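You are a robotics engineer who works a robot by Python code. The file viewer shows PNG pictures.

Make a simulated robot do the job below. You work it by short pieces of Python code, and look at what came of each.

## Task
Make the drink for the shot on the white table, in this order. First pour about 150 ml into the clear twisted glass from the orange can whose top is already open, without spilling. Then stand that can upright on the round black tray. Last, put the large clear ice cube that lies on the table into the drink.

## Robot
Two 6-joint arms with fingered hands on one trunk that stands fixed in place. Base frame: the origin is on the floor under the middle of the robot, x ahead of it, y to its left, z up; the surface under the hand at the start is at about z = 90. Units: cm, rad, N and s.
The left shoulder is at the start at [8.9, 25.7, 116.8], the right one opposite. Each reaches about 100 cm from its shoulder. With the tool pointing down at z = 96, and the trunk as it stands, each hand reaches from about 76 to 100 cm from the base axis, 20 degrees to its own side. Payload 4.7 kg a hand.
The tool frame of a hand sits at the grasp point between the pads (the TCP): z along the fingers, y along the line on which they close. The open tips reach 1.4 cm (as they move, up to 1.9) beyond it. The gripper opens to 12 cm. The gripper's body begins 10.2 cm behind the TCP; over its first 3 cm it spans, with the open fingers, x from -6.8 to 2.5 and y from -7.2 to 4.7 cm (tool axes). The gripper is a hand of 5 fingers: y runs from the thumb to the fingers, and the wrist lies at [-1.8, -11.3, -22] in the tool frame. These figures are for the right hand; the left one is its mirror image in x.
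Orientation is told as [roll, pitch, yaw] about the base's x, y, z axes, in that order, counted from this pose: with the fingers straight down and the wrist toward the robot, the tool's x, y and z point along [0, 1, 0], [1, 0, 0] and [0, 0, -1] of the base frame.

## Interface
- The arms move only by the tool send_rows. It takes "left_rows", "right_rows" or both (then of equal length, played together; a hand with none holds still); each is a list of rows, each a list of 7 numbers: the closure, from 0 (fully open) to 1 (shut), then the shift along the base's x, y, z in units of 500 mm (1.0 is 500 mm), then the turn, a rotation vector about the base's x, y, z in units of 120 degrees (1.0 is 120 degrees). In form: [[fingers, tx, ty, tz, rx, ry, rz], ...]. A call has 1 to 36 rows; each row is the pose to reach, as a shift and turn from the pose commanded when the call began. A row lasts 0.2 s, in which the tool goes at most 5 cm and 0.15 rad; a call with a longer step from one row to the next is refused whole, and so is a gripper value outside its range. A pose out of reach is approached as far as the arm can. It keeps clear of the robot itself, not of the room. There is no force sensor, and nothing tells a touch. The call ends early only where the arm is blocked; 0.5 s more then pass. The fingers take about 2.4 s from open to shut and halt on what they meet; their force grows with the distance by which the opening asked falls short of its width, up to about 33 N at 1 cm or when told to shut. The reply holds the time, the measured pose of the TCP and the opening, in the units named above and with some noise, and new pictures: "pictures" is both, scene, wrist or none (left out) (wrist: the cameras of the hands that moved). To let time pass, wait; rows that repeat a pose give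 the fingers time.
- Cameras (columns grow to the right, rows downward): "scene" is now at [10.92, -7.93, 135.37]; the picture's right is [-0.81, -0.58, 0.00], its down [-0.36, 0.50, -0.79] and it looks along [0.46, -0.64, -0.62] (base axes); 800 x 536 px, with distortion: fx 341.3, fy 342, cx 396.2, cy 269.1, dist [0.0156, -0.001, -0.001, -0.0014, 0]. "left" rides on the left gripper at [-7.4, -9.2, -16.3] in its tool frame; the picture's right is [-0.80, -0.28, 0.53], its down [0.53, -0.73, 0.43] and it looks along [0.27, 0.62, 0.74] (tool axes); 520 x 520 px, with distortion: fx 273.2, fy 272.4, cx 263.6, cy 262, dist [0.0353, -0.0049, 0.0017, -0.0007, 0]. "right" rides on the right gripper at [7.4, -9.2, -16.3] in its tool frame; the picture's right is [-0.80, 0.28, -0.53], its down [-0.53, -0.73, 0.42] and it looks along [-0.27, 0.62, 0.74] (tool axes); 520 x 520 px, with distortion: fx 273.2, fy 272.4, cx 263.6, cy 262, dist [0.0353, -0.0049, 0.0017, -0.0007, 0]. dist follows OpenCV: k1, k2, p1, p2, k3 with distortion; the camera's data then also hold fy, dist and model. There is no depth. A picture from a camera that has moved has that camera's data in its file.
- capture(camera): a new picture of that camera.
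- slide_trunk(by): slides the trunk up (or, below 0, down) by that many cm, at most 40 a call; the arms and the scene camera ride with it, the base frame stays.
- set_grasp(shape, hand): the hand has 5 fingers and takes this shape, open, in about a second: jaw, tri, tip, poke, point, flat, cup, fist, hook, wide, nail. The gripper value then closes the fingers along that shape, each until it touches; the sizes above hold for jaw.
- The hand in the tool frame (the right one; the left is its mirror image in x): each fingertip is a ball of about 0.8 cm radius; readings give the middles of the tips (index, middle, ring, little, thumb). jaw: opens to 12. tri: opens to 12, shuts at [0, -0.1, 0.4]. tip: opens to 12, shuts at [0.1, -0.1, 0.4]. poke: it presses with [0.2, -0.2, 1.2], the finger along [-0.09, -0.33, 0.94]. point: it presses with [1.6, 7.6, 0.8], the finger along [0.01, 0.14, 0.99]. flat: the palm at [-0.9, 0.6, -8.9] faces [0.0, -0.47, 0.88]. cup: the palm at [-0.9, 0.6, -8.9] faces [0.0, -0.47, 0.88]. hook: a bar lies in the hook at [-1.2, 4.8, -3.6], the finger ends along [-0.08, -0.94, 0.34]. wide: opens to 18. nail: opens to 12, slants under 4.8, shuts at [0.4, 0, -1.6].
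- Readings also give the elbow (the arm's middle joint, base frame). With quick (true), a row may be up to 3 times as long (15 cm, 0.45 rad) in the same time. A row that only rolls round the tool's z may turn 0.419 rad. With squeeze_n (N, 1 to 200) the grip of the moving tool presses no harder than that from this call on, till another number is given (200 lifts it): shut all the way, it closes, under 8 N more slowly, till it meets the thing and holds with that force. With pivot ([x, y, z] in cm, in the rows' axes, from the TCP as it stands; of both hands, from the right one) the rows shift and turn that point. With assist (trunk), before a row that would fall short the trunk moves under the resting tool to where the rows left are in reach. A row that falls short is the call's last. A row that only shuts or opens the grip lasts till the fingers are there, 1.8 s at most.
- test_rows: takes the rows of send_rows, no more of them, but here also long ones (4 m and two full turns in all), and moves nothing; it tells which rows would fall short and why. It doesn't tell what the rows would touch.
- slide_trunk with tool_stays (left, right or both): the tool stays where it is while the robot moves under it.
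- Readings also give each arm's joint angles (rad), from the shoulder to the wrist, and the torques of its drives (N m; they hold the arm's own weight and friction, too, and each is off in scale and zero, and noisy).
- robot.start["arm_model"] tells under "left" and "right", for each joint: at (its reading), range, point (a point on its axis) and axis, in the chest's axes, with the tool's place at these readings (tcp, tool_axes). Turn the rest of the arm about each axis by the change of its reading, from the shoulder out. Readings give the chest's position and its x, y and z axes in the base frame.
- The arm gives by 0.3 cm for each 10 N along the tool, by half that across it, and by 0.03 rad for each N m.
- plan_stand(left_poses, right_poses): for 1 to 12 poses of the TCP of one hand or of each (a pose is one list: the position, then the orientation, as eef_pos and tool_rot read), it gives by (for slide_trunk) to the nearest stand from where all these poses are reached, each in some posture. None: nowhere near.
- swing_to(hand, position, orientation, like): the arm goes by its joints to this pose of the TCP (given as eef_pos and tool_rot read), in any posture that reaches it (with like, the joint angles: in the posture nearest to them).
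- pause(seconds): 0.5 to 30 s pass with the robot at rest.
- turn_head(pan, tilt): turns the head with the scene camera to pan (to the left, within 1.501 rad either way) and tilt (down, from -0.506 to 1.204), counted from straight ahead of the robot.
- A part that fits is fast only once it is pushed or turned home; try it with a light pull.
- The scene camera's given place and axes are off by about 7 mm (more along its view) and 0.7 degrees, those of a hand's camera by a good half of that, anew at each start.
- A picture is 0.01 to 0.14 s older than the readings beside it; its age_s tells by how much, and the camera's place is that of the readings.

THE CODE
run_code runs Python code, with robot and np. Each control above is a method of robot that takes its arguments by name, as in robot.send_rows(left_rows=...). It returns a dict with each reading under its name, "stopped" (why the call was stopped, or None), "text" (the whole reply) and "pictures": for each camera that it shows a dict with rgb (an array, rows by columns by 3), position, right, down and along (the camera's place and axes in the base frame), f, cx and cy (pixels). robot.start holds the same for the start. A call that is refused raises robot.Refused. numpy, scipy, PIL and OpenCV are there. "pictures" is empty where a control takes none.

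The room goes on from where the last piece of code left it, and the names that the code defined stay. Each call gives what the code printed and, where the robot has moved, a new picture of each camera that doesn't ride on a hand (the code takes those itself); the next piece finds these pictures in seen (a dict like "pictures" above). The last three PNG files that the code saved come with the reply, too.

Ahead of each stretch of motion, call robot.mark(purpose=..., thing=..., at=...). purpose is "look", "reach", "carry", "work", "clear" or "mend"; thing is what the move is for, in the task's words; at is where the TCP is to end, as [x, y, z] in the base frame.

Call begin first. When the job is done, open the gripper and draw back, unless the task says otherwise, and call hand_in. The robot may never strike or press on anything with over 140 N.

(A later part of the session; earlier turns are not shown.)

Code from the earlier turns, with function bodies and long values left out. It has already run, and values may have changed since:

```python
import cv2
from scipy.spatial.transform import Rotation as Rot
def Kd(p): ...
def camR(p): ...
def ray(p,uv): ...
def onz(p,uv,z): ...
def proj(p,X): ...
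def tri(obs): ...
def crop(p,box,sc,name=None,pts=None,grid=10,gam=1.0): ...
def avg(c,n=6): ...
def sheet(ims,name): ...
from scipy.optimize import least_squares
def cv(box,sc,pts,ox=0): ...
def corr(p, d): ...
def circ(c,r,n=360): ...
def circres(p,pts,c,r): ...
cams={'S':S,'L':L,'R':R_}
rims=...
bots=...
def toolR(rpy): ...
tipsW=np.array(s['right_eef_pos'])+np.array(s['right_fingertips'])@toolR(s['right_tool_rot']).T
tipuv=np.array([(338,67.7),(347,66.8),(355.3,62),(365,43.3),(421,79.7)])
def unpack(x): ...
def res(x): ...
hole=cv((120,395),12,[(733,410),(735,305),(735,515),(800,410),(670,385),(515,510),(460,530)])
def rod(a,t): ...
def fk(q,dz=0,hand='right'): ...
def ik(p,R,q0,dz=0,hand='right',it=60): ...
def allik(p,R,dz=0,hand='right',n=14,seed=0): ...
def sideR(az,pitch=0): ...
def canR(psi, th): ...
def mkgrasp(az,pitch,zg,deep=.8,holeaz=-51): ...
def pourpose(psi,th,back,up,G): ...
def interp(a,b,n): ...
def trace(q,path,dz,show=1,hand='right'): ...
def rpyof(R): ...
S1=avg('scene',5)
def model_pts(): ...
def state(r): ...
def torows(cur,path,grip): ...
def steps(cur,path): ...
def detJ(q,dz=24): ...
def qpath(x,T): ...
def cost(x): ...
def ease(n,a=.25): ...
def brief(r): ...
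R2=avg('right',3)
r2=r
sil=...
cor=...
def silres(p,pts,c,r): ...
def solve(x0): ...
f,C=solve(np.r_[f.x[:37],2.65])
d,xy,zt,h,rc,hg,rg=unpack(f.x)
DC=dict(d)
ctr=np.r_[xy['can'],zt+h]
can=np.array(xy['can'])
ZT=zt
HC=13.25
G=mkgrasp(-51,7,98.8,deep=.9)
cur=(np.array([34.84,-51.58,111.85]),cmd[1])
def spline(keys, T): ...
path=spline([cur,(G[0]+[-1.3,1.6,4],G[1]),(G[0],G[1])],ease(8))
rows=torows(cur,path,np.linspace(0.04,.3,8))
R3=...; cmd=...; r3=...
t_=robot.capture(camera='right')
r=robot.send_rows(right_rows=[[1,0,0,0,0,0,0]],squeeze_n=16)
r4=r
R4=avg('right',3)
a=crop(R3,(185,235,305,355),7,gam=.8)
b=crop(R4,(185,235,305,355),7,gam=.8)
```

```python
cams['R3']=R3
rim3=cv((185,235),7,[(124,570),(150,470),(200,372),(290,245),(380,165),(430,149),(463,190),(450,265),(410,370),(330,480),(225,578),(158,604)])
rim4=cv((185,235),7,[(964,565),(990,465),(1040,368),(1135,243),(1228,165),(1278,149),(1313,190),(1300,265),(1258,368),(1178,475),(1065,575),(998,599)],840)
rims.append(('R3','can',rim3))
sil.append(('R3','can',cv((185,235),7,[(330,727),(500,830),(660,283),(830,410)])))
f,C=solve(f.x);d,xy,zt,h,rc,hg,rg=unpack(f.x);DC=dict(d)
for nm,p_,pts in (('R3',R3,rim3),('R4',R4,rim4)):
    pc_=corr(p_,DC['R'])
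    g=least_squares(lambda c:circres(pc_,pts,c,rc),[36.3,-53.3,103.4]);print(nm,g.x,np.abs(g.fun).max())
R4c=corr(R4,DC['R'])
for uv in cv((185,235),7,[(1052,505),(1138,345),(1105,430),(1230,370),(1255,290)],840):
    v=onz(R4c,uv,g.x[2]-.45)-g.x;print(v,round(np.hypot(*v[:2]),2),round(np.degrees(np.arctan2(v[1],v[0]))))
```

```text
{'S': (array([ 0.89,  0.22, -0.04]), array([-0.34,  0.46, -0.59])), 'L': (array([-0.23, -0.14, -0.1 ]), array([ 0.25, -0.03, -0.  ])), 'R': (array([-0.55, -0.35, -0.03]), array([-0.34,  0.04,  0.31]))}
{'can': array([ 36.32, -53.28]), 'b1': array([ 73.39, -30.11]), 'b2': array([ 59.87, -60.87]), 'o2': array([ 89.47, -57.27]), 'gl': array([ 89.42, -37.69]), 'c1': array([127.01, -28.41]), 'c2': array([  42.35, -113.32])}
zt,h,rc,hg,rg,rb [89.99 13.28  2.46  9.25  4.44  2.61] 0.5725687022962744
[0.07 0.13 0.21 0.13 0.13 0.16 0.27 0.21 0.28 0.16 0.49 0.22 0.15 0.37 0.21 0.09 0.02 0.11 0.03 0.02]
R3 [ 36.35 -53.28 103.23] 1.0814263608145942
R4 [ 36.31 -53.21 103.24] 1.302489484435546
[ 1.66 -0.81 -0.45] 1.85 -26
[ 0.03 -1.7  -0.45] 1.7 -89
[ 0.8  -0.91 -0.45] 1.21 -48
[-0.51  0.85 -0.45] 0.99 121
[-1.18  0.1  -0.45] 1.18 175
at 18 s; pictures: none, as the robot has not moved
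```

```python
ZT=90.0;HC=13.27;GL=np.array(xy['gl']);ZG=zt+hg;LIP=np.array([2.46,0,HC]);ICE=tri([(C['S'],(239.3,221.3)),(C['R'],(221.7,212.7))])[0];print(ICE)
pg,Rg=state(r4);Rc0=canR(-53,0);pc0=np.array([36.31,-53.22,ZT])
G=(pg,Rg,Rc0.T@(pg-pc0),Rc0.T@Rg);print(G[2],G[3])
def canof(pose):
    Rc=pose[1]@G[3].T;return pose[0]-Rc@G[2],Rc
tt=np.linspace(0,2*np.pi,24,endpoint=False)
CANP=np.vstack([np.c_[2.62*np.cos(tt),2.62*np.sin(tt),np.full(24,z)] for z in np.linspace(0.2,12.4,25)]+[np.c_[2.48*np.cos(tt),2.48*np.sin(tt),np.full(24,HC)]])
# hand as balls (tool frame): centre, radius
HB=[((0.7,2.45,.5),1),((-1.3,2.7,.5),1),((-3.3,3,0),1),((-5.15,2.7,-1.4),1),((.1,-3,.3),1),((0,-4.5,-2),1.5),((0,-5,-5.5),2),((0,-4.5,-10),3.3),((.7,4.3,-1.5),1.3),((.7,5.5,-4),1.3),((-3.3,5.5,-4),1.3),((-5.3,4.8,-4),1.3),((-4.5,2,-9),2.5),((0,2,-9),2.5),((-3.5,-3,-13),3.5),((-1.8,-7,-16.5),4.5),((-1.8,-11.3,-22),6),((7.4,-9.2,-16.3),2.5)]
def cyl_d(X,c,r,z1):
    dr=np.hypot(X[:,0]-c[0],X[:,1]-c[1])-r;dz=X[:,2]-z1
    return np.where((dr>0)&(dz>0),np.hypot(dr,dz),np.maximum(dr,dz))
def clear(pose,withcan=True):
    X=pose[0]+np.array([b[0] for b in HB])@pose[1].T;rr=np.array([b[1] for b in HB])
    if withcan:
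        pc,Rc=canof(pose);X=np.vstack([X,pc+CANP@Rc.T]);rr=np.r_[rr,np.zeros(len(CANP))]
    o={n:(cyl_d(X,xy[n],2.65,ZT+HC)-rr).min() for n in ('b1','b2','o2')}
    o['gl']=(cyl_d(X,GL,4.6,ZG)-rr).min();o['ice']=(cyl_d(X,ICE,2.4,93.4)-rr).min();o['tab']=(X[:,2]-rr).min()-ZT
    return ' '.join('%s %.1f'%kv for kv in o.items())
PSI=33
from scipy.interpolate import PchipInterpolator
thk=[0,12,25,35,45,60,75,90];backf=PchipInterpolator(thk,[6.5,4.2,2.3,2.0,2.0,1.9,1.8,1.7]);upf=PchipInterpolator(thk,[10.5,9.4,7.6,6.2,4.8,3.0,2.0,1.6])
def PP(th): return pourpose(PSI,th,float(backf(th)),float(upf(th)),G)[:2]
def upright(c,z,az):
    Rc=canR(az,0);return (np.r_[c,z]+Rc@G[2],Rc@G[3])
cur=(pg,Rg)
keys=[cur,(pg+[0.2,0,3],Rg),upright([43,-51.5],97.5,-42),upright([59,-47],99.5,-8),upright([73,-45],98.5,22),PP(3),PP(12)]
path=spline(keys,ease(24));print(steps(cur,path).max(0))
qs=trace(np.array(r4['right_joint angles']),path+[PP(t) for t in range(20,91,7)],24,0)
for pp,q in zip(path+[PP(t) for t in range(20,91,7)],qs): print(pp[0],'tilt %.0f'%np.degrees(np.arccos(min(1,canof(pp)[1][2,2]))),q,clear(pp))
print(robot.test_rows(right_rows=torows(cur,path+[PP(t) for t in range(20,91,7)],1))['text'])
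```

```text
[ 83.57 -45.6   91.48]
[0.74 0.13 8.92] [[ 0.12  0.03  0.99]
 [ 0.   -1.    0.03]
 [ 0.99  0.   -0.12]]
[3.86 0.1 ]
[ 36.88 -53.73  99.76] tilt 0 [-0.25  0.02  0.    2.07 -1.43 -1.51  2.79] b1 32.8 b2 18.6 o2 46.7 gl 45.5 ice 41.2 tab 1.0
[ 36.96 -53.73 101.1 ] tilt 0 [-0.24  0.02  0.    2.11 -1.42 -1.52  2.75] b1 32.8 b2 18.5 o2 46.6 gl 45.5 ice 41.3 tab 2.4
[ 37.28 -53.69 102.56] tilt 0 [-0.22  0.02  0.    2.14 -1.42 -1.53  2.7 ] b1 32.5 b2 18.3 o2 46.3 gl 45.3 ice 41.3 tab 3.8
[ 38.84 -53.28 104.21] tilt 0 [-0.2   0.03  0.    2.17 -1.4  -1.51  2.64] b1 32.1 b2 17.2 o2 44.9 gl 44.0 ice 40.4 tab 5.5
[ 41.73 -52.45 105.79] tilt 0 [-0.17  0.03  0.    2.2  -1.36 -1.45  2.58] b1 30.8 b2 15.5 o2 42.4 gl 41.6 ice 38.1 tab 7.1
[ 44.58 -51.62 106.64] tilt 0 [-0.14  0.04  0.    2.2  -1.31 -1.39  2.53] b1 28.3 b2 13.4 o2 40.0 gl 39.2 ice 35.3 tab 7.9
[ 47.21 -50.78 107.17] tilt 0 [-0.12  0.05  0.    2.2  -1.25 -1.33  2.5 ] b1 26.1 b2 11.6 o2 37.9 gl 37.0 ice 32.7 tab 8.5
[ 49.85 -49.9  107.63] tilt 0 [-0.1   0.07  0.    2.2  -1.18 -1.27  2.47] b1 23.8 b2 10.2 o2 35.8 gl 34.5 ice 30.2 tab 8.9
[ 52.49 -49.03 107.98] tilt 0 [-0.08  0.1   0.    2.19 -1.1  -1.21  2.44] b1 21.7 b2 9.2 o2 33.4 gl 32.1 ice 27.6 tab 9.3
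[ 55.13 -48.19 108.24] tilt 0 [-0.06  0.14  0.    2.18 -1.01 -1.16  2.41] b1 19.6 b2 8.1 o2 31.0 gl 29.3 ice 25.1 tab 9.5
[ 57.76 -47.45 108.39] tilt 0 [-0.04  0.19  0.    2.15 -0.91 -1.1   2.39] b1 17.6 b2 7.5 o2 28.7 gl 26.6 ice 22.5 tab 9.7
[ 60.36 -46.84 108.42] tilt 0 [-0.01  0.24  0.    2.12 -0.81 -1.04  2.38] b1 15.7 b2 6.4 o2 26.3 gl 24.0 ice 20.0 tab 9.7
[ 62.9  -46.37 108.35] tilt 0 [ 0.01  0.29  0.    2.08 -0.71 -0.97  2.37] b1 14.0 b2 5.5 o2 24.1 gl 21.4 ice 17.6 tab 9.6
[ 65.4  -45.99 108.22] tilt 0 [ 0.03  0.35  0.    2.02 -0.6  -0.88  2.36] b1 12.5 b2 5.5 o2 21.6 gl 18.9 ice 15.2 tab 9.5
[ 67.91 -45.62 108.02] tilt 0 [ 0.06  0.41  0.    1.96 -0.49 -0.78  2.33] b1 11.2 b2 6.2 o2 19.2 gl 16.5 ice 12.8 tab 9.3
[ 70.48 -45.21 107.76] tilt 0 [ 0.1   0.45  0.    1.88 -0.38 -0.68  2.29] b1 9.9 b2 6.0 o2 16.9 gl 13.9 ice 10.4 tab 9.0
[ 73.17 -44.7  107.47] tilt 0 [ 0.15  0.47  0.    1.79 -0.27 -0.58  2.22] b1 8.7 b2 6.8 o2 14.6 gl 11.2 ice 8.1 tab 8.8
[ 76.41 -43.9  106.96] tilt 0 [ 0.21  0.48  0.    1.67 -0.13 -0.48  2.1 ] b1 7.5 b2 7.9 o2 11.9 gl 8.0 ice 5.6 tab 8.2
[ 80.02 -42.84 106.11] tilt 1 [ 0.29  0.48  0.    1.53  0.06 -0.39  1.9 ] b1 6.8 b2 8.5 o2 8.7 gl 4.4 ice 4.0 tab 7.4
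[ 82.39 -42.02 105.42] tilt 2 [ 0.35  0.47  0.    1.44  0.21 -0.36  1.73] b1 6.7 b2 7.8 o2 7.3 gl 2.0 ice 3.3 tab 6.6
[ 83.13 -41.64 105.09] tilt 4 [ 0.37  0.47  0.    1.42  0.23 -0.39  1.69] b1 6.6 b2 8.1 o2 7.0 gl 1.4 ice 2.9 tab 6.3
[ 83.49 -41.43 104.9 ] tilt 8 [ 0.39  0.47  0.    1.43  0.23 -0.46  1.65] b1 6.6 b2 8.8 o2 7.0 gl 1.3 ice 2.7 tab 6.0
[ 83.63 -41.32 104.79] tilt 10 [ 0.4   0.47  0.    1.44  0.24 -0.52  1.63] b1 6.5 b2 9.3 o2 7.0 gl 1.3 ice 2.6 tab 5.9
[ 83.66 -41.27 104.74] tilt 12 [ 0.41  0.47  0.    1.45  0.24 -0.56  1.61] b1 6.5 b2 9.7 o2 7.0 gl 1.4 ice 2.6 tab 5.8
[ 84.38 -40.81 104.07] tilt 20 [ 0.45  0.47  0.    1.45  0.22 -0.72  1.54] b1 6.3 b2 11.8 o2 7.0 gl 1.0 ice 2.0 tab 5.2
[ 84.56 -40.69 103.47] tilt 27 [ 0.49  0.46  0.    1.45  0.21 -0.86  1.47] b1 6.2 b2 13.5 o2 7.0 gl 1.0 ice 1.6 tab 4.8
[ 84.43 -40.77 102.94] tilt 34 [ 0.53  0.46  0.    1.44  0.19 -0.99  1.41] b1 6.2 b2 15.0 o2 7.0 gl 1.3 ice 1.4 tab 4.7
[ 84.19 -40.93 102.43] tilt 41 [ 0.57  0.45  0.    1.43  0.16 -1.11  1.35] b1 6.2 b2 15.8 o2 7.0 gl 1.4 ice 1.4 tab 4.6
[ 84.   -41.05 102.01] tilt 48 [ 0.62  0.44  0.    1.4   0.12 -1.22  1.29] b1 6.2 b2 16.8 o2 7.0 gl 1.4 ice 1.9 tab 4.8
[ 83.91 -41.11 101.67] tilt 55 [ 0.67  0.42  0.    1.35  0.07 -1.32  1.23] b1 6.2 b2 18.1 o2 7.0 gl 1.2 ice 2.7 tab 5.1
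[ 83.87 -41.14 101.55] tilt 62 [ 0.72  0.4   0.    1.28  0.01 -1.41  1.16] b1 6.3 b2 19.0 o2 7.0 gl 1.1 ice 3.5 tab 5.8
[ 83.88 -41.13 101.6 ] tilt 69 [ 0.79  0.38  0.    1.21 -0.05 -1.48  1.1 ] b1 6.5 b2 19.1 o2 7.1 gl 1.0 ice 4.4 tab 6.7
[ 83.96 -41.08 101.82] tilt 76 [ 0.85  0.36  0.    1.11 -0.12 -1.54  1.04] b1 6.7 b2 19.2 o2 7.2 gl 1.1 ice 5.4 tab 7.9
[ 84.09 -40.99 102.15] tilt 83 [ 0.93  0.33  0.    0.98 -0.2  -1.58  0.98] b1 6.9 b2 19.6 o2 7.5 gl 1.2 ice 6.4 tab 9.2
[ 84.28 -40.87 102.56] tilt 90 [ 1.02  0.31  0.    0.82 -0.27 -1.59  0.94] b1 7.1 b2 20.0 o2 7.8 gl 1.4 ice 7.4 tab 10.7
every row is in reach
right fingertips at the last pose, as now bent (base frame): [[86.2, -42.7, 101.9], [84.6, -44.0, 102.1], [83.2, -45.2, 102.8], [81.6, -45.9, 104.4], [82.7, -38.4, 102.3]]
at 18 s; pictures: scene
```

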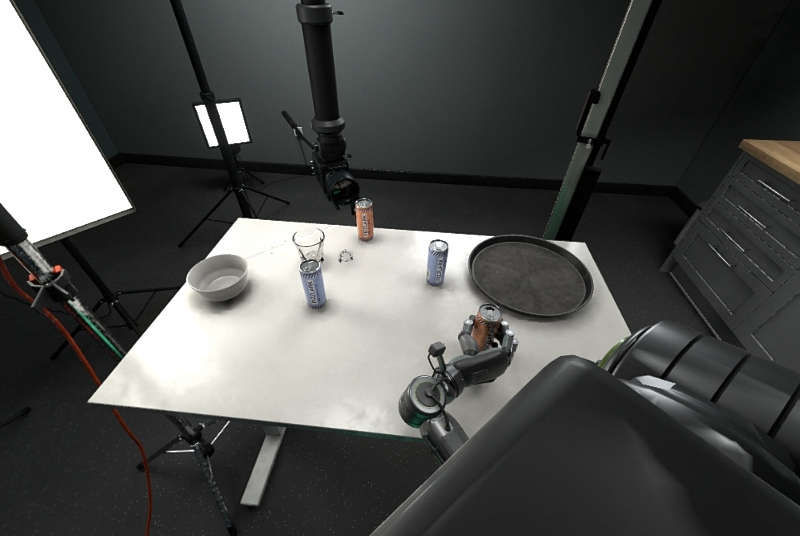

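```python
Rcam_t=Rg.T@camR(R4c);pcam_t=Rg.T@(R4c['position']-pg)
def wcam(pose):
    q=dict(R4c);q['position']=pose[0]+pose[1]@pcam_t;q['right'],q['down'],q['along']=(pose[1]@Rcam_t).T;return q
ims=[]
for pose in (path[15],path[17],pourpose(PSI,12,5.8,10,G)[:2],PP(25),PP(50),PP(80)):
    pts=proj(wcam(pose),np.vstack([circ([*GL,ZG],4.44,60),circ([*GL,ZT+1.2],3,30),circ([*ICE[:2],92],1.8,12)]))
    ims.append(crop(R4,(100,200,360,520),2,pts=pts,grid=0))
sheet(ims[:3],'a.png');sheet(ims[3:],'b.png')
```

```text
at 18 s; pictures: a.png, b.png
```

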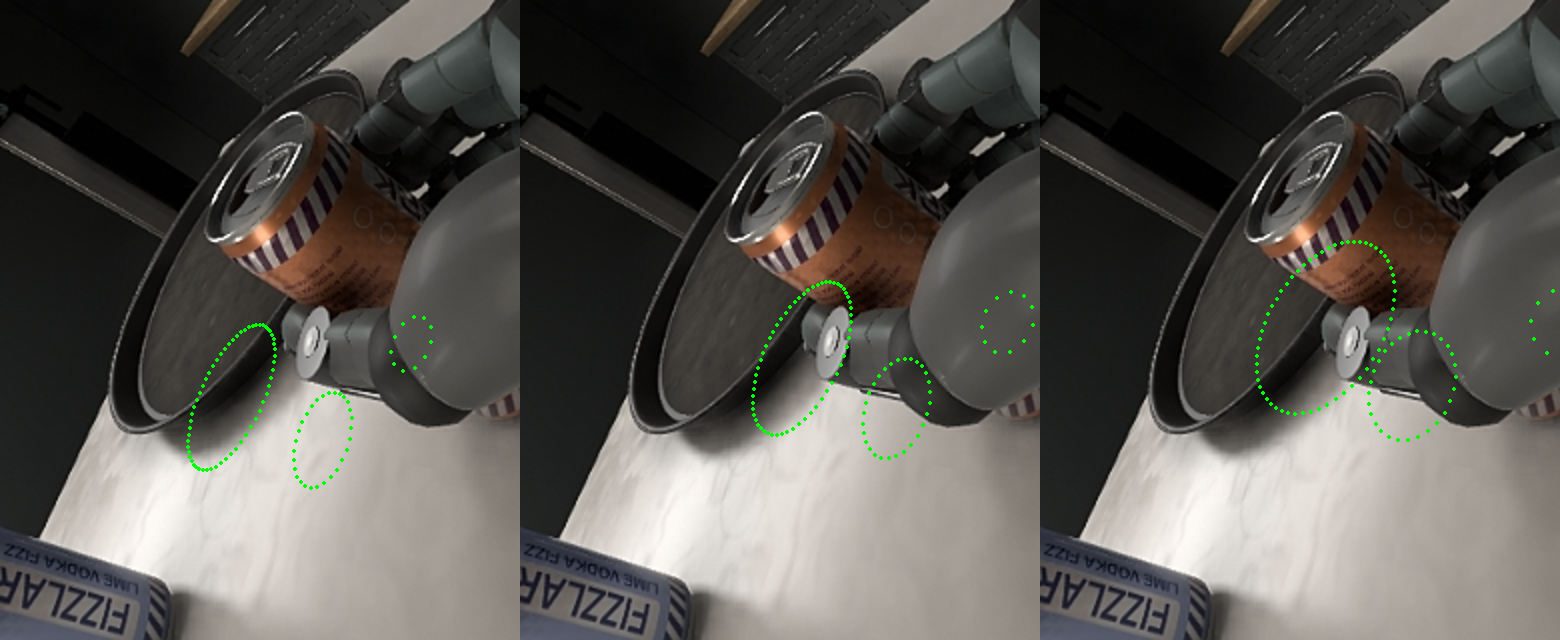

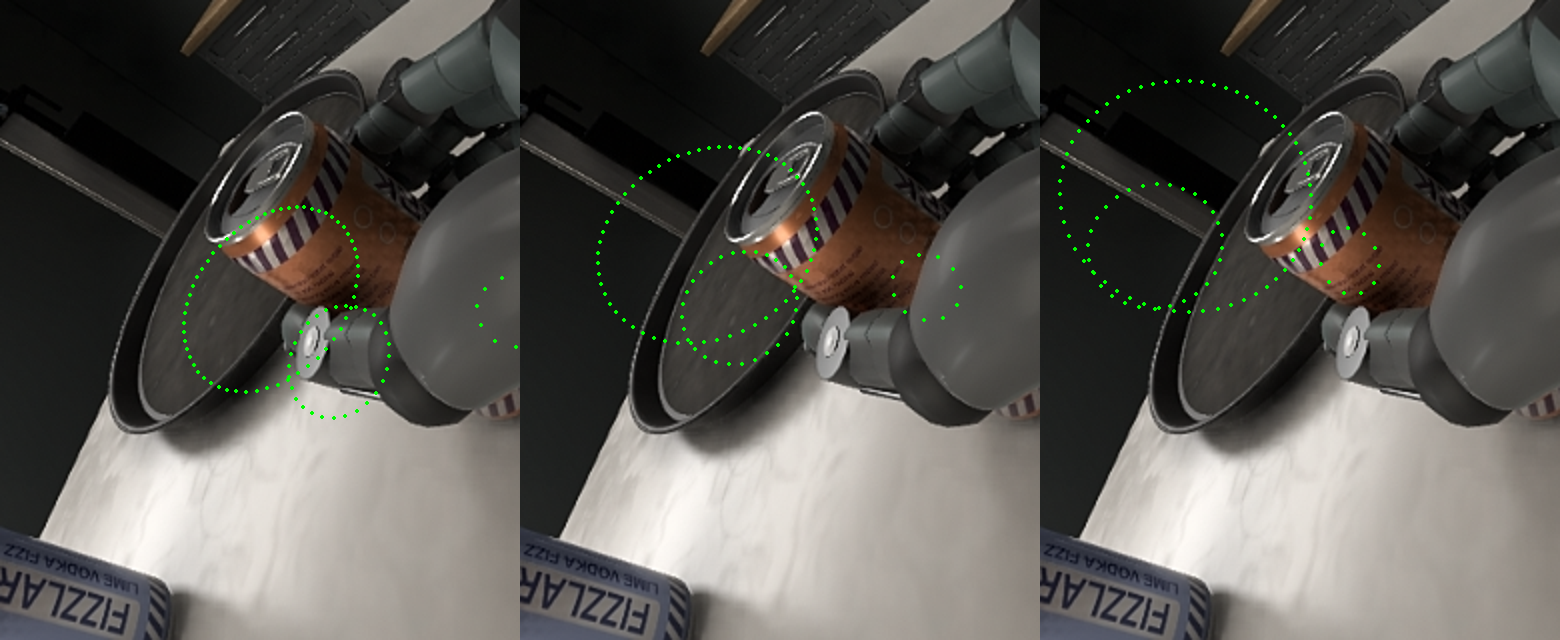

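```python
robot.mark(purpose='carry',thing='open orange can to the twisted glass',at=[float(v) for v in PP(12)[0]])
VIEW=upright([71,-45.3],98.8,17)
keys=[cur,(pg+[0.2,0,3],Rg),upright([43,-51.5],97.5,-42),upright([58,-47],99.3,-10),VIEW]
path=spline(keys,ease(19,.3));print(steps(cur,path).max(0));print(clear(path[12]),'|',clear(path[-1]))
r=robot.send_rows(right_rows=torows(cur,path,1));brief(r);cmd=path[-1];print(cmd[0],rpyof(cmd[1]));r5=r
R5=avg('right',6);S5=avg('scene',6);R5c=corr(R5,DC['R'])
crop(R5,(0,0,520,520),2,'a.png',pts=proj(R5c,model_pts()),grid=20)
crop(R5,(180,345,300,465),9,'b.png')
```

```text
[3.32 0.1 ]
b1 14.6 b2 5.9 o2 25.2 gl 22.5 ice 18.6 tab 9.5 | b1 9.2 b2 6.4 o2 16.0 gl 12.7 ice 9.4 tab 9.0
t 22.8 stopped None 
 pos [71.63, -45.15, 107.53] rot [1.449, 0.002, -1.238] w 0.0 
 q [0.115, 0.452, 0.0, 1.861, -0.368, -0.663, 2.283] 
 tau [17.19, 13.18, -1.16, 9.81, -0.91, 1.13, 0.08] elb [15.25, -45.01, 99.99] chest [0.54, -0.35, 137.54] 
 tips [[0.56, 0.46, 0.5], [-1.3, 0.17, 0.44], [-3.18, 0.43, 0.02], [-5.14, 0.76, -1.38], [-0.08, -0.42, 0.16]]
["right joints allow a turn about the tool's z of: [1.396, -0.524]"]
[ 71.67 -44.96 107.72] [ 1.45  0.   -1.24]
at 24 s; pictures: scene, a.png, b.png
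```

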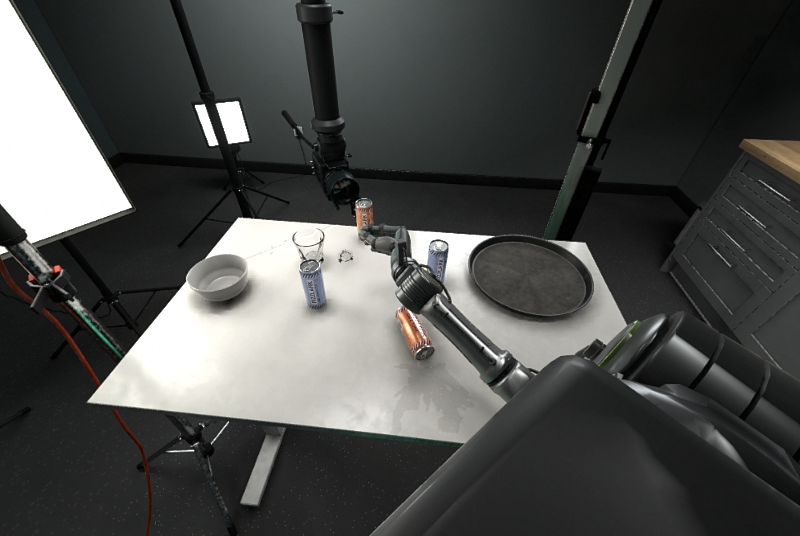

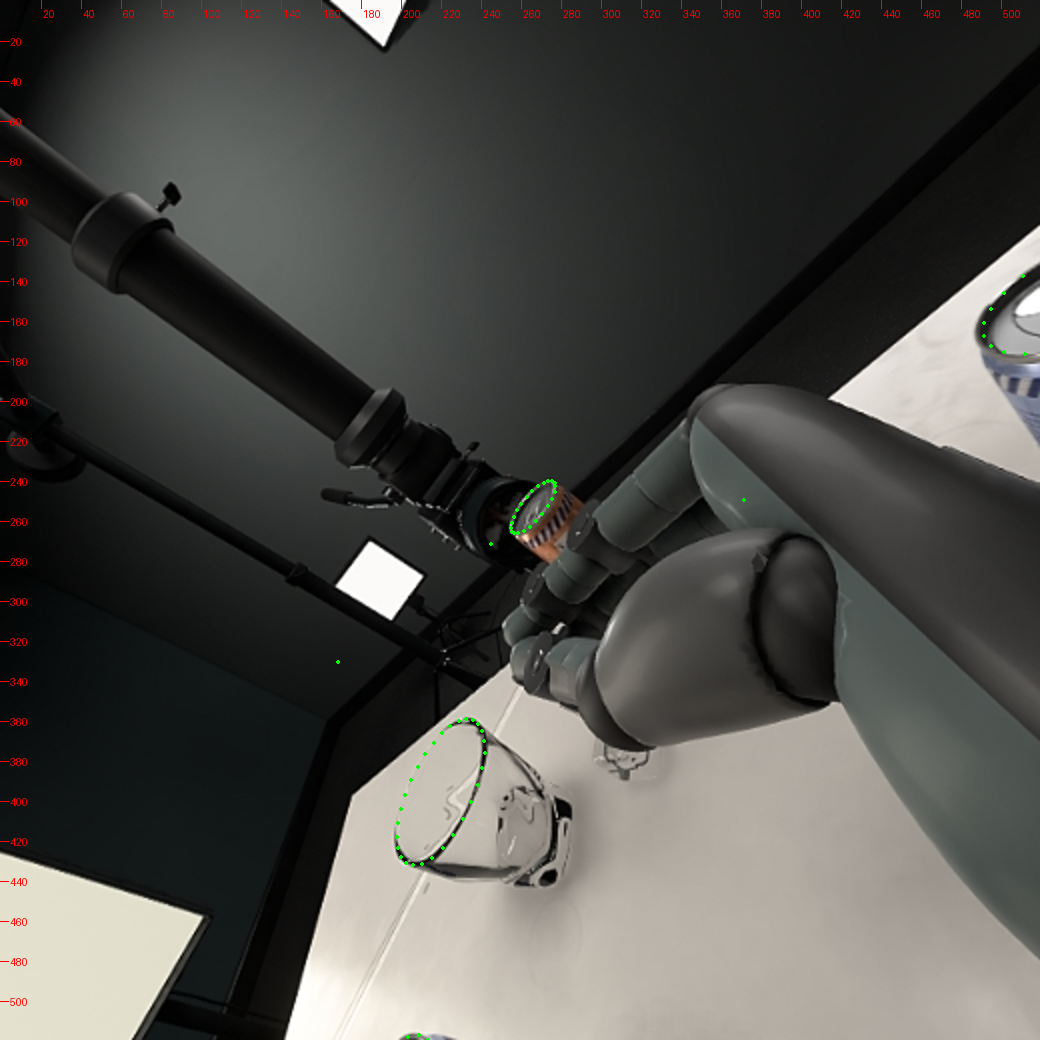

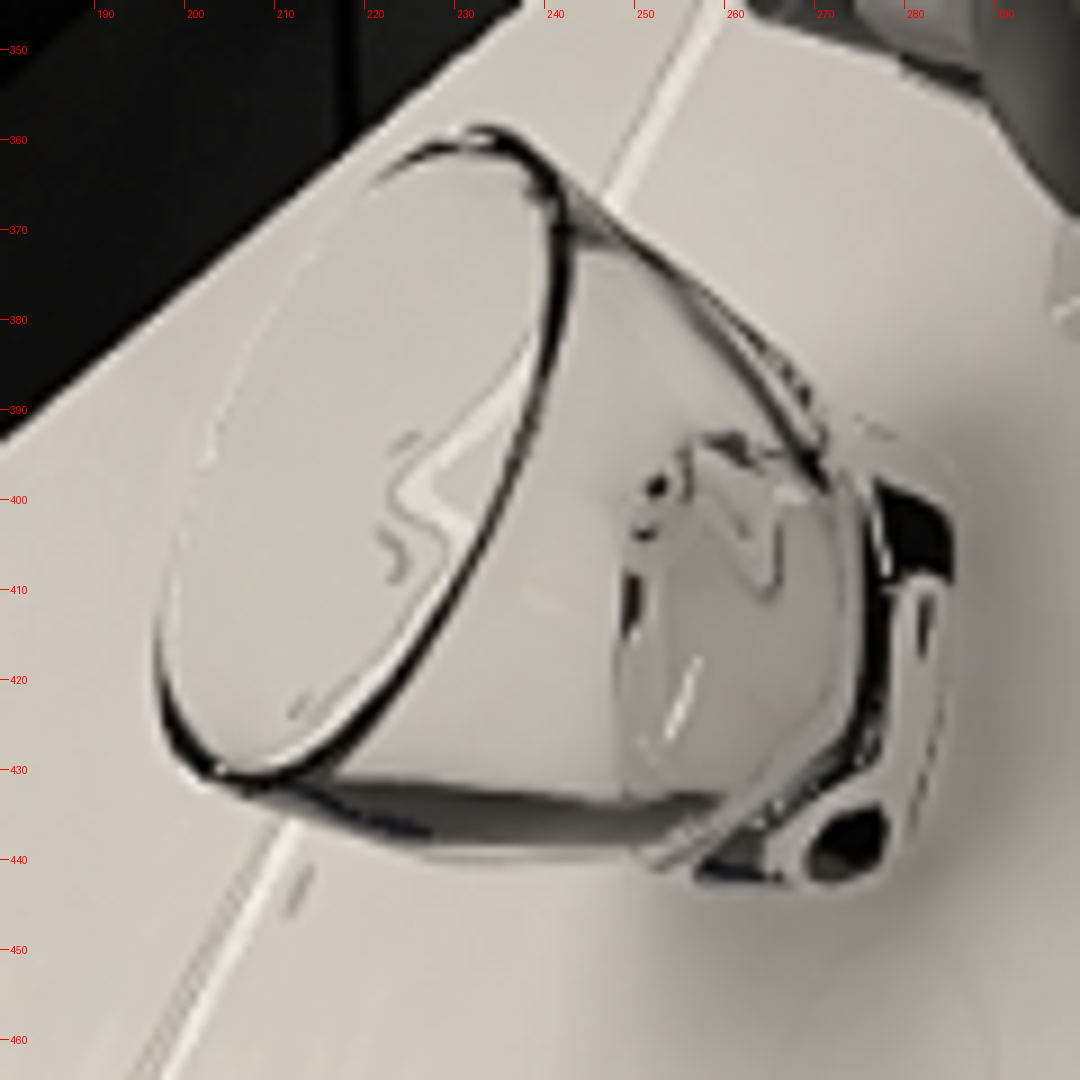

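```python
S5b=seen['scene']
crop(S5b,(360,280,520,440),7,'a.png')
crop(S5b,(385,295,450,370),14,'b.png')
sheet([crop(S5,(360,280,520,440),4),crop(S1,(360,280,520,440),4)],'c.png')
```

```text
at 24 s; pictures: a.png, b.png, c.png
```

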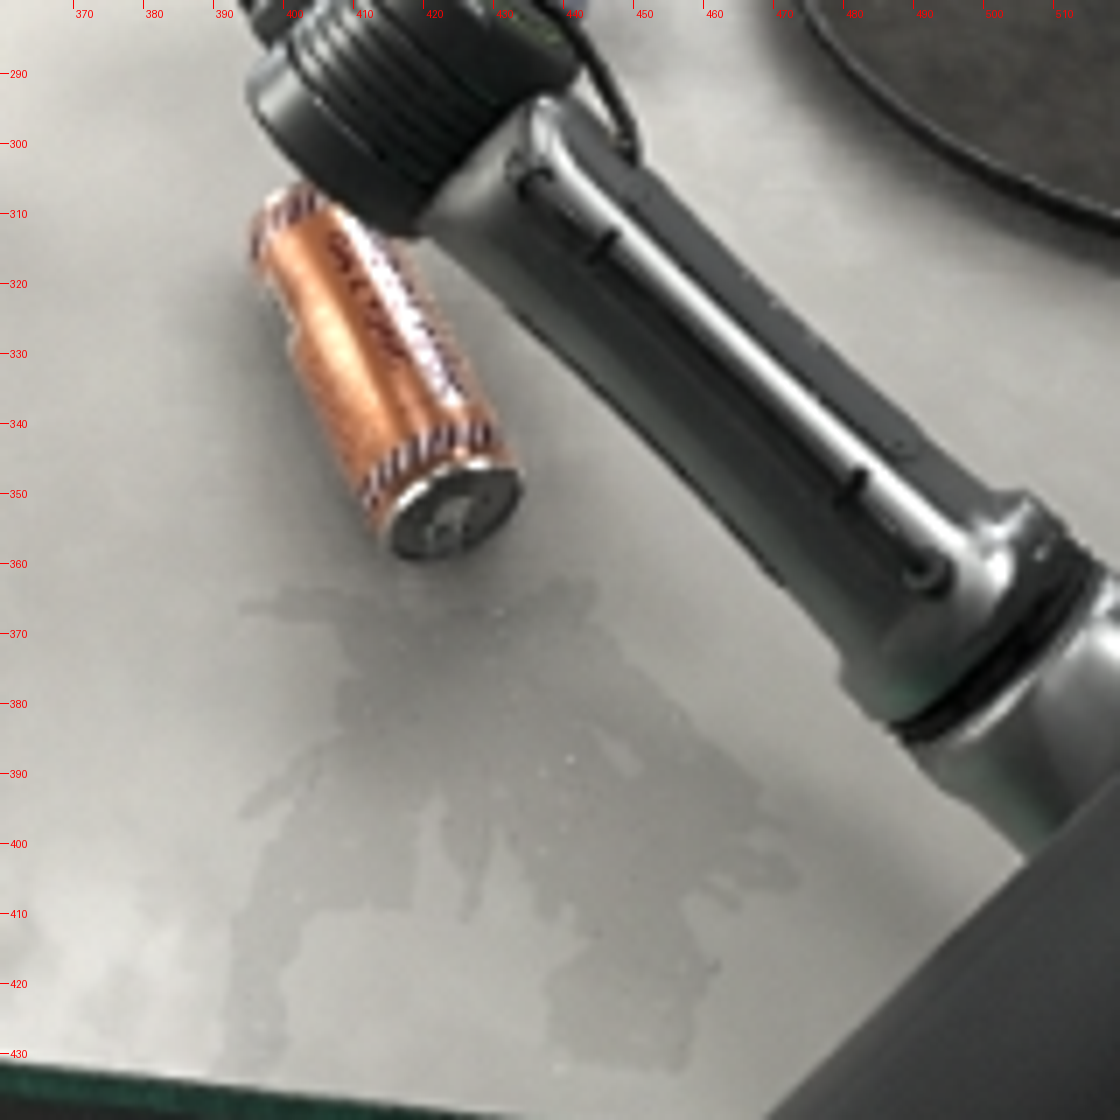

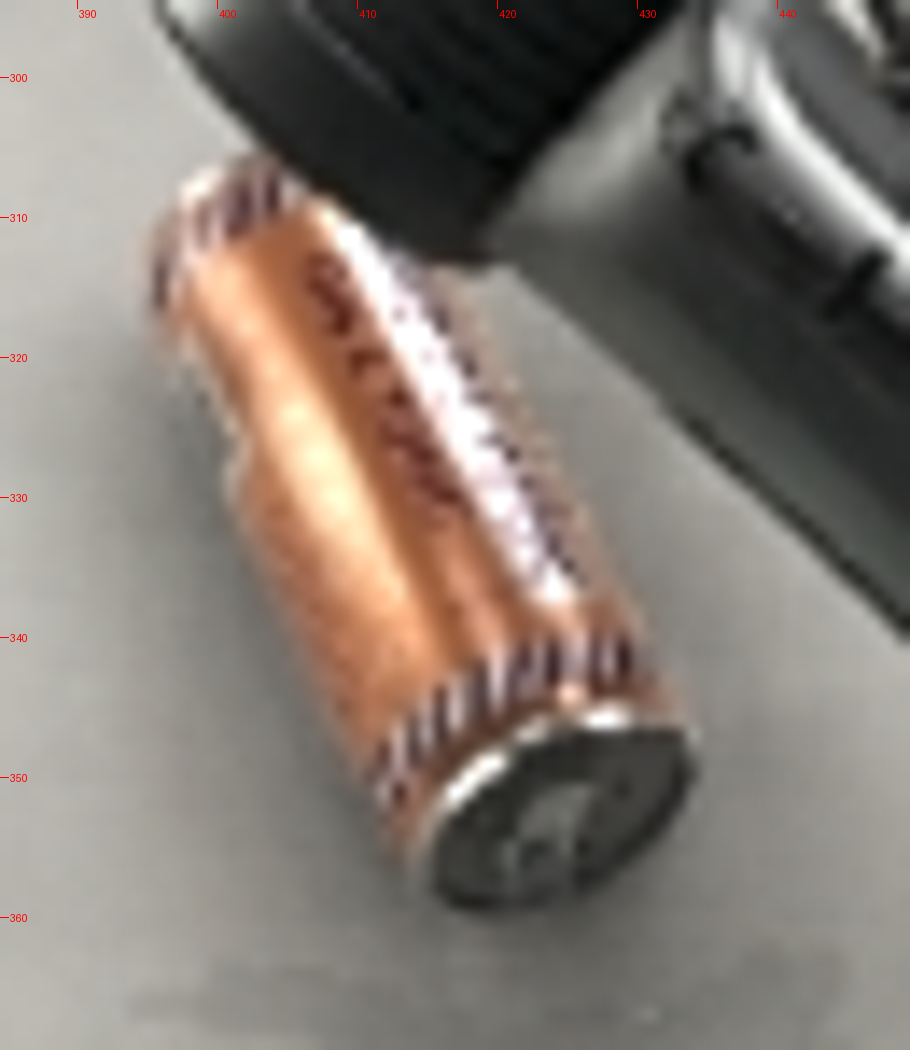

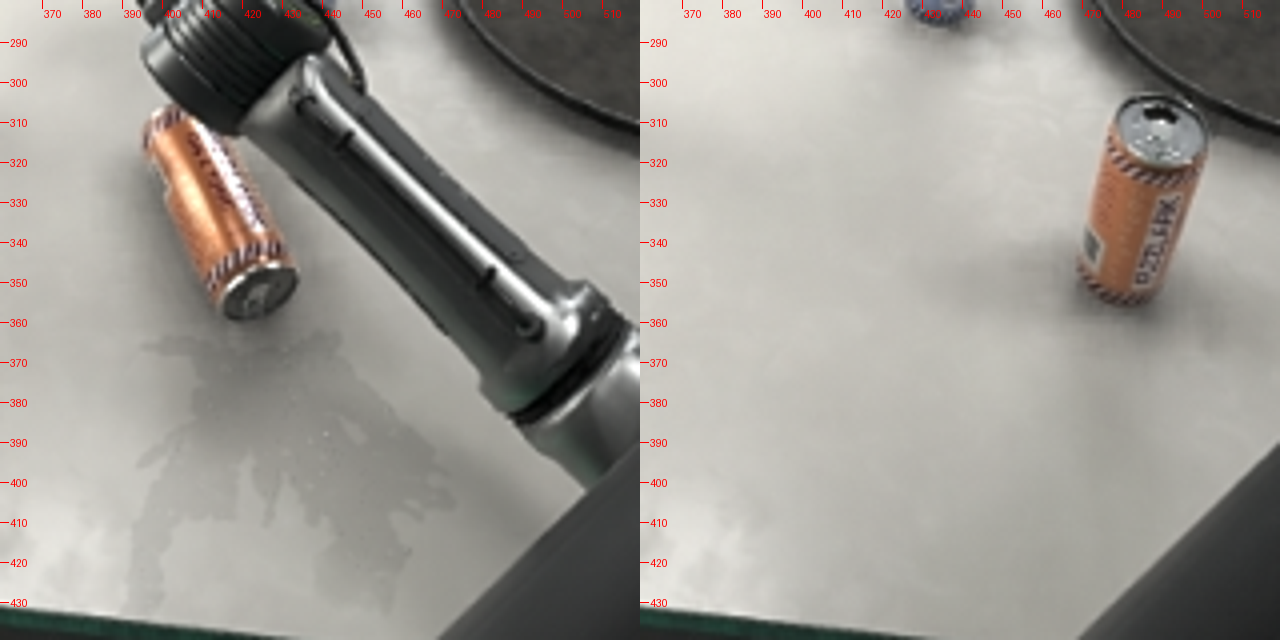

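```python
S6=avg('scene',8);S6c=corr(S6,DC['S']+f.x[38:].reshape(-1,6)[sorted(cams).index('S1')])
top=cv((385,295),14,[(422,872),(455,795),(530,738),(610,715),(695,755),(660,835),(580,893),(480,910)])
sil6=cv((385,295),14,[(148,300),(228,490),(330,700),(385,810),(480,310),(570,500),(650,670)])
def lyingres(x,p=S6c):
    c=np.array([x[0],x[1],ZT+2.61]);a=np.array([np.cos(x[2]),np.sin(x[2]),0]);o=[]
    for uv in top:
        o_,v=ray(p,uv);X=o_+v*((c-o_)@a)/(v@a);o.append(np.linalg.norm(X-c)-2.5)
    for uv in sil6:
        o_,v=ray(p,uv);n=np.cross(v,a);n/=np.linalg.norm(n);o.append(abs(n@(c-o_))-2.61)
    return o
g=least_squares(lyingres,[*onz(S6c,(424.3,352.3),92.6)[:2],2.6]);print(g.x[:2],np.degrees(g.x[2]),g.fun)
ctop=np.array([g.x[0],g.x[1],92.61]);aL=np.array([np.cos(g.x[2]),np.sin(g.x[2]),0]);bL=np.cross([0,0,1.],aL)
ring=lambda c,r:np.array([c+r*(np.cos(t)*bL+np.sin(t)*np.array([0,0,1.])) for t in np.linspace(0,2*np.pi,30)])
crop(S6,(385,295,450,370),14,'b.png',pts=proj(S6c,np.vstack([ring(ctop,2.5),ring(ctop-aL*12.9,2.55)])),gam=.7)
print('mid',ctop-aL*6.6)
# wet patch area
wet=cv((360,280),7,[(240,605),(590,580),(680,700),(800,880),(690,900),(690,1070),(545,1040),(570,930),(480,820),(420,900),(290,915),(285,1070),(225,1060),(235,900),(340,700)])
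W=np.array([onz(S6c,uv,90)[:2] for uv in wet]);print(W,cv2.contourArea(W.astype(np.float32)))
# fingertip overlay for the hand camera
def ballpts(p,c,r_=.8):
    v=c-p['position'];v/=np.linalg.norm(v);u=np.cross(v,[0,0,1.]);u/=np.linalg.norm(u);w=np.cross(v,u)
    return proj(p,[c+r_*(np.cos(t)*u+np.sin(t)*w) for t in np.linspace(0,2*np.pi,24)])
ims=[]
for p_,rr in ((R2,r2),(R3,r3)):
  for pc_ in (p_,corr(p_,DC['R'])):
    ps_,Rs_=state(rr);pts=np.vstack([ballpts(pc_,ps_+Rs_@np.array(t)) for t in rr['right_fingertips']])
    ims.append(crop(p_,(210,220,340,460),4,pts=pts,gam=.6))
sheet(ims[:2],'a.png');sheet(ims[2:],'c.png')
```

```text
[ 42.39 -40.68] 160.7857484267637 [-0.09 -0.08  0.03  0.02 -0.06 -0.05  0.07 -0.07 -0.05  0.07 -0.02 -0.09  0.08 -0.07 -0.2 ]
mid [ 48.62 -42.85  92.61]
[[ 45.34 -34.14]
 [ 38.87 -43.78]
 [ 34.   -42.93]
 [ 27.67 -41.43]
 [ 29.3  -38.4 ]
 [ 25.91 -34.81]
 [ 29.05 -32.19]
 [ 30.87 -34.98]
 [ 35.01 -35.23]
 [ 34.29 -32.14]
 [ 36.35 -28.84]
 [ 33.02 -25.92]
 [ 34.28 -24.77]
 [ 37.71 -27.86]
 [ 40.71 -34.49]] 155.61796350366785
at 24 s; pictures: b.png, a.png, c.png
```

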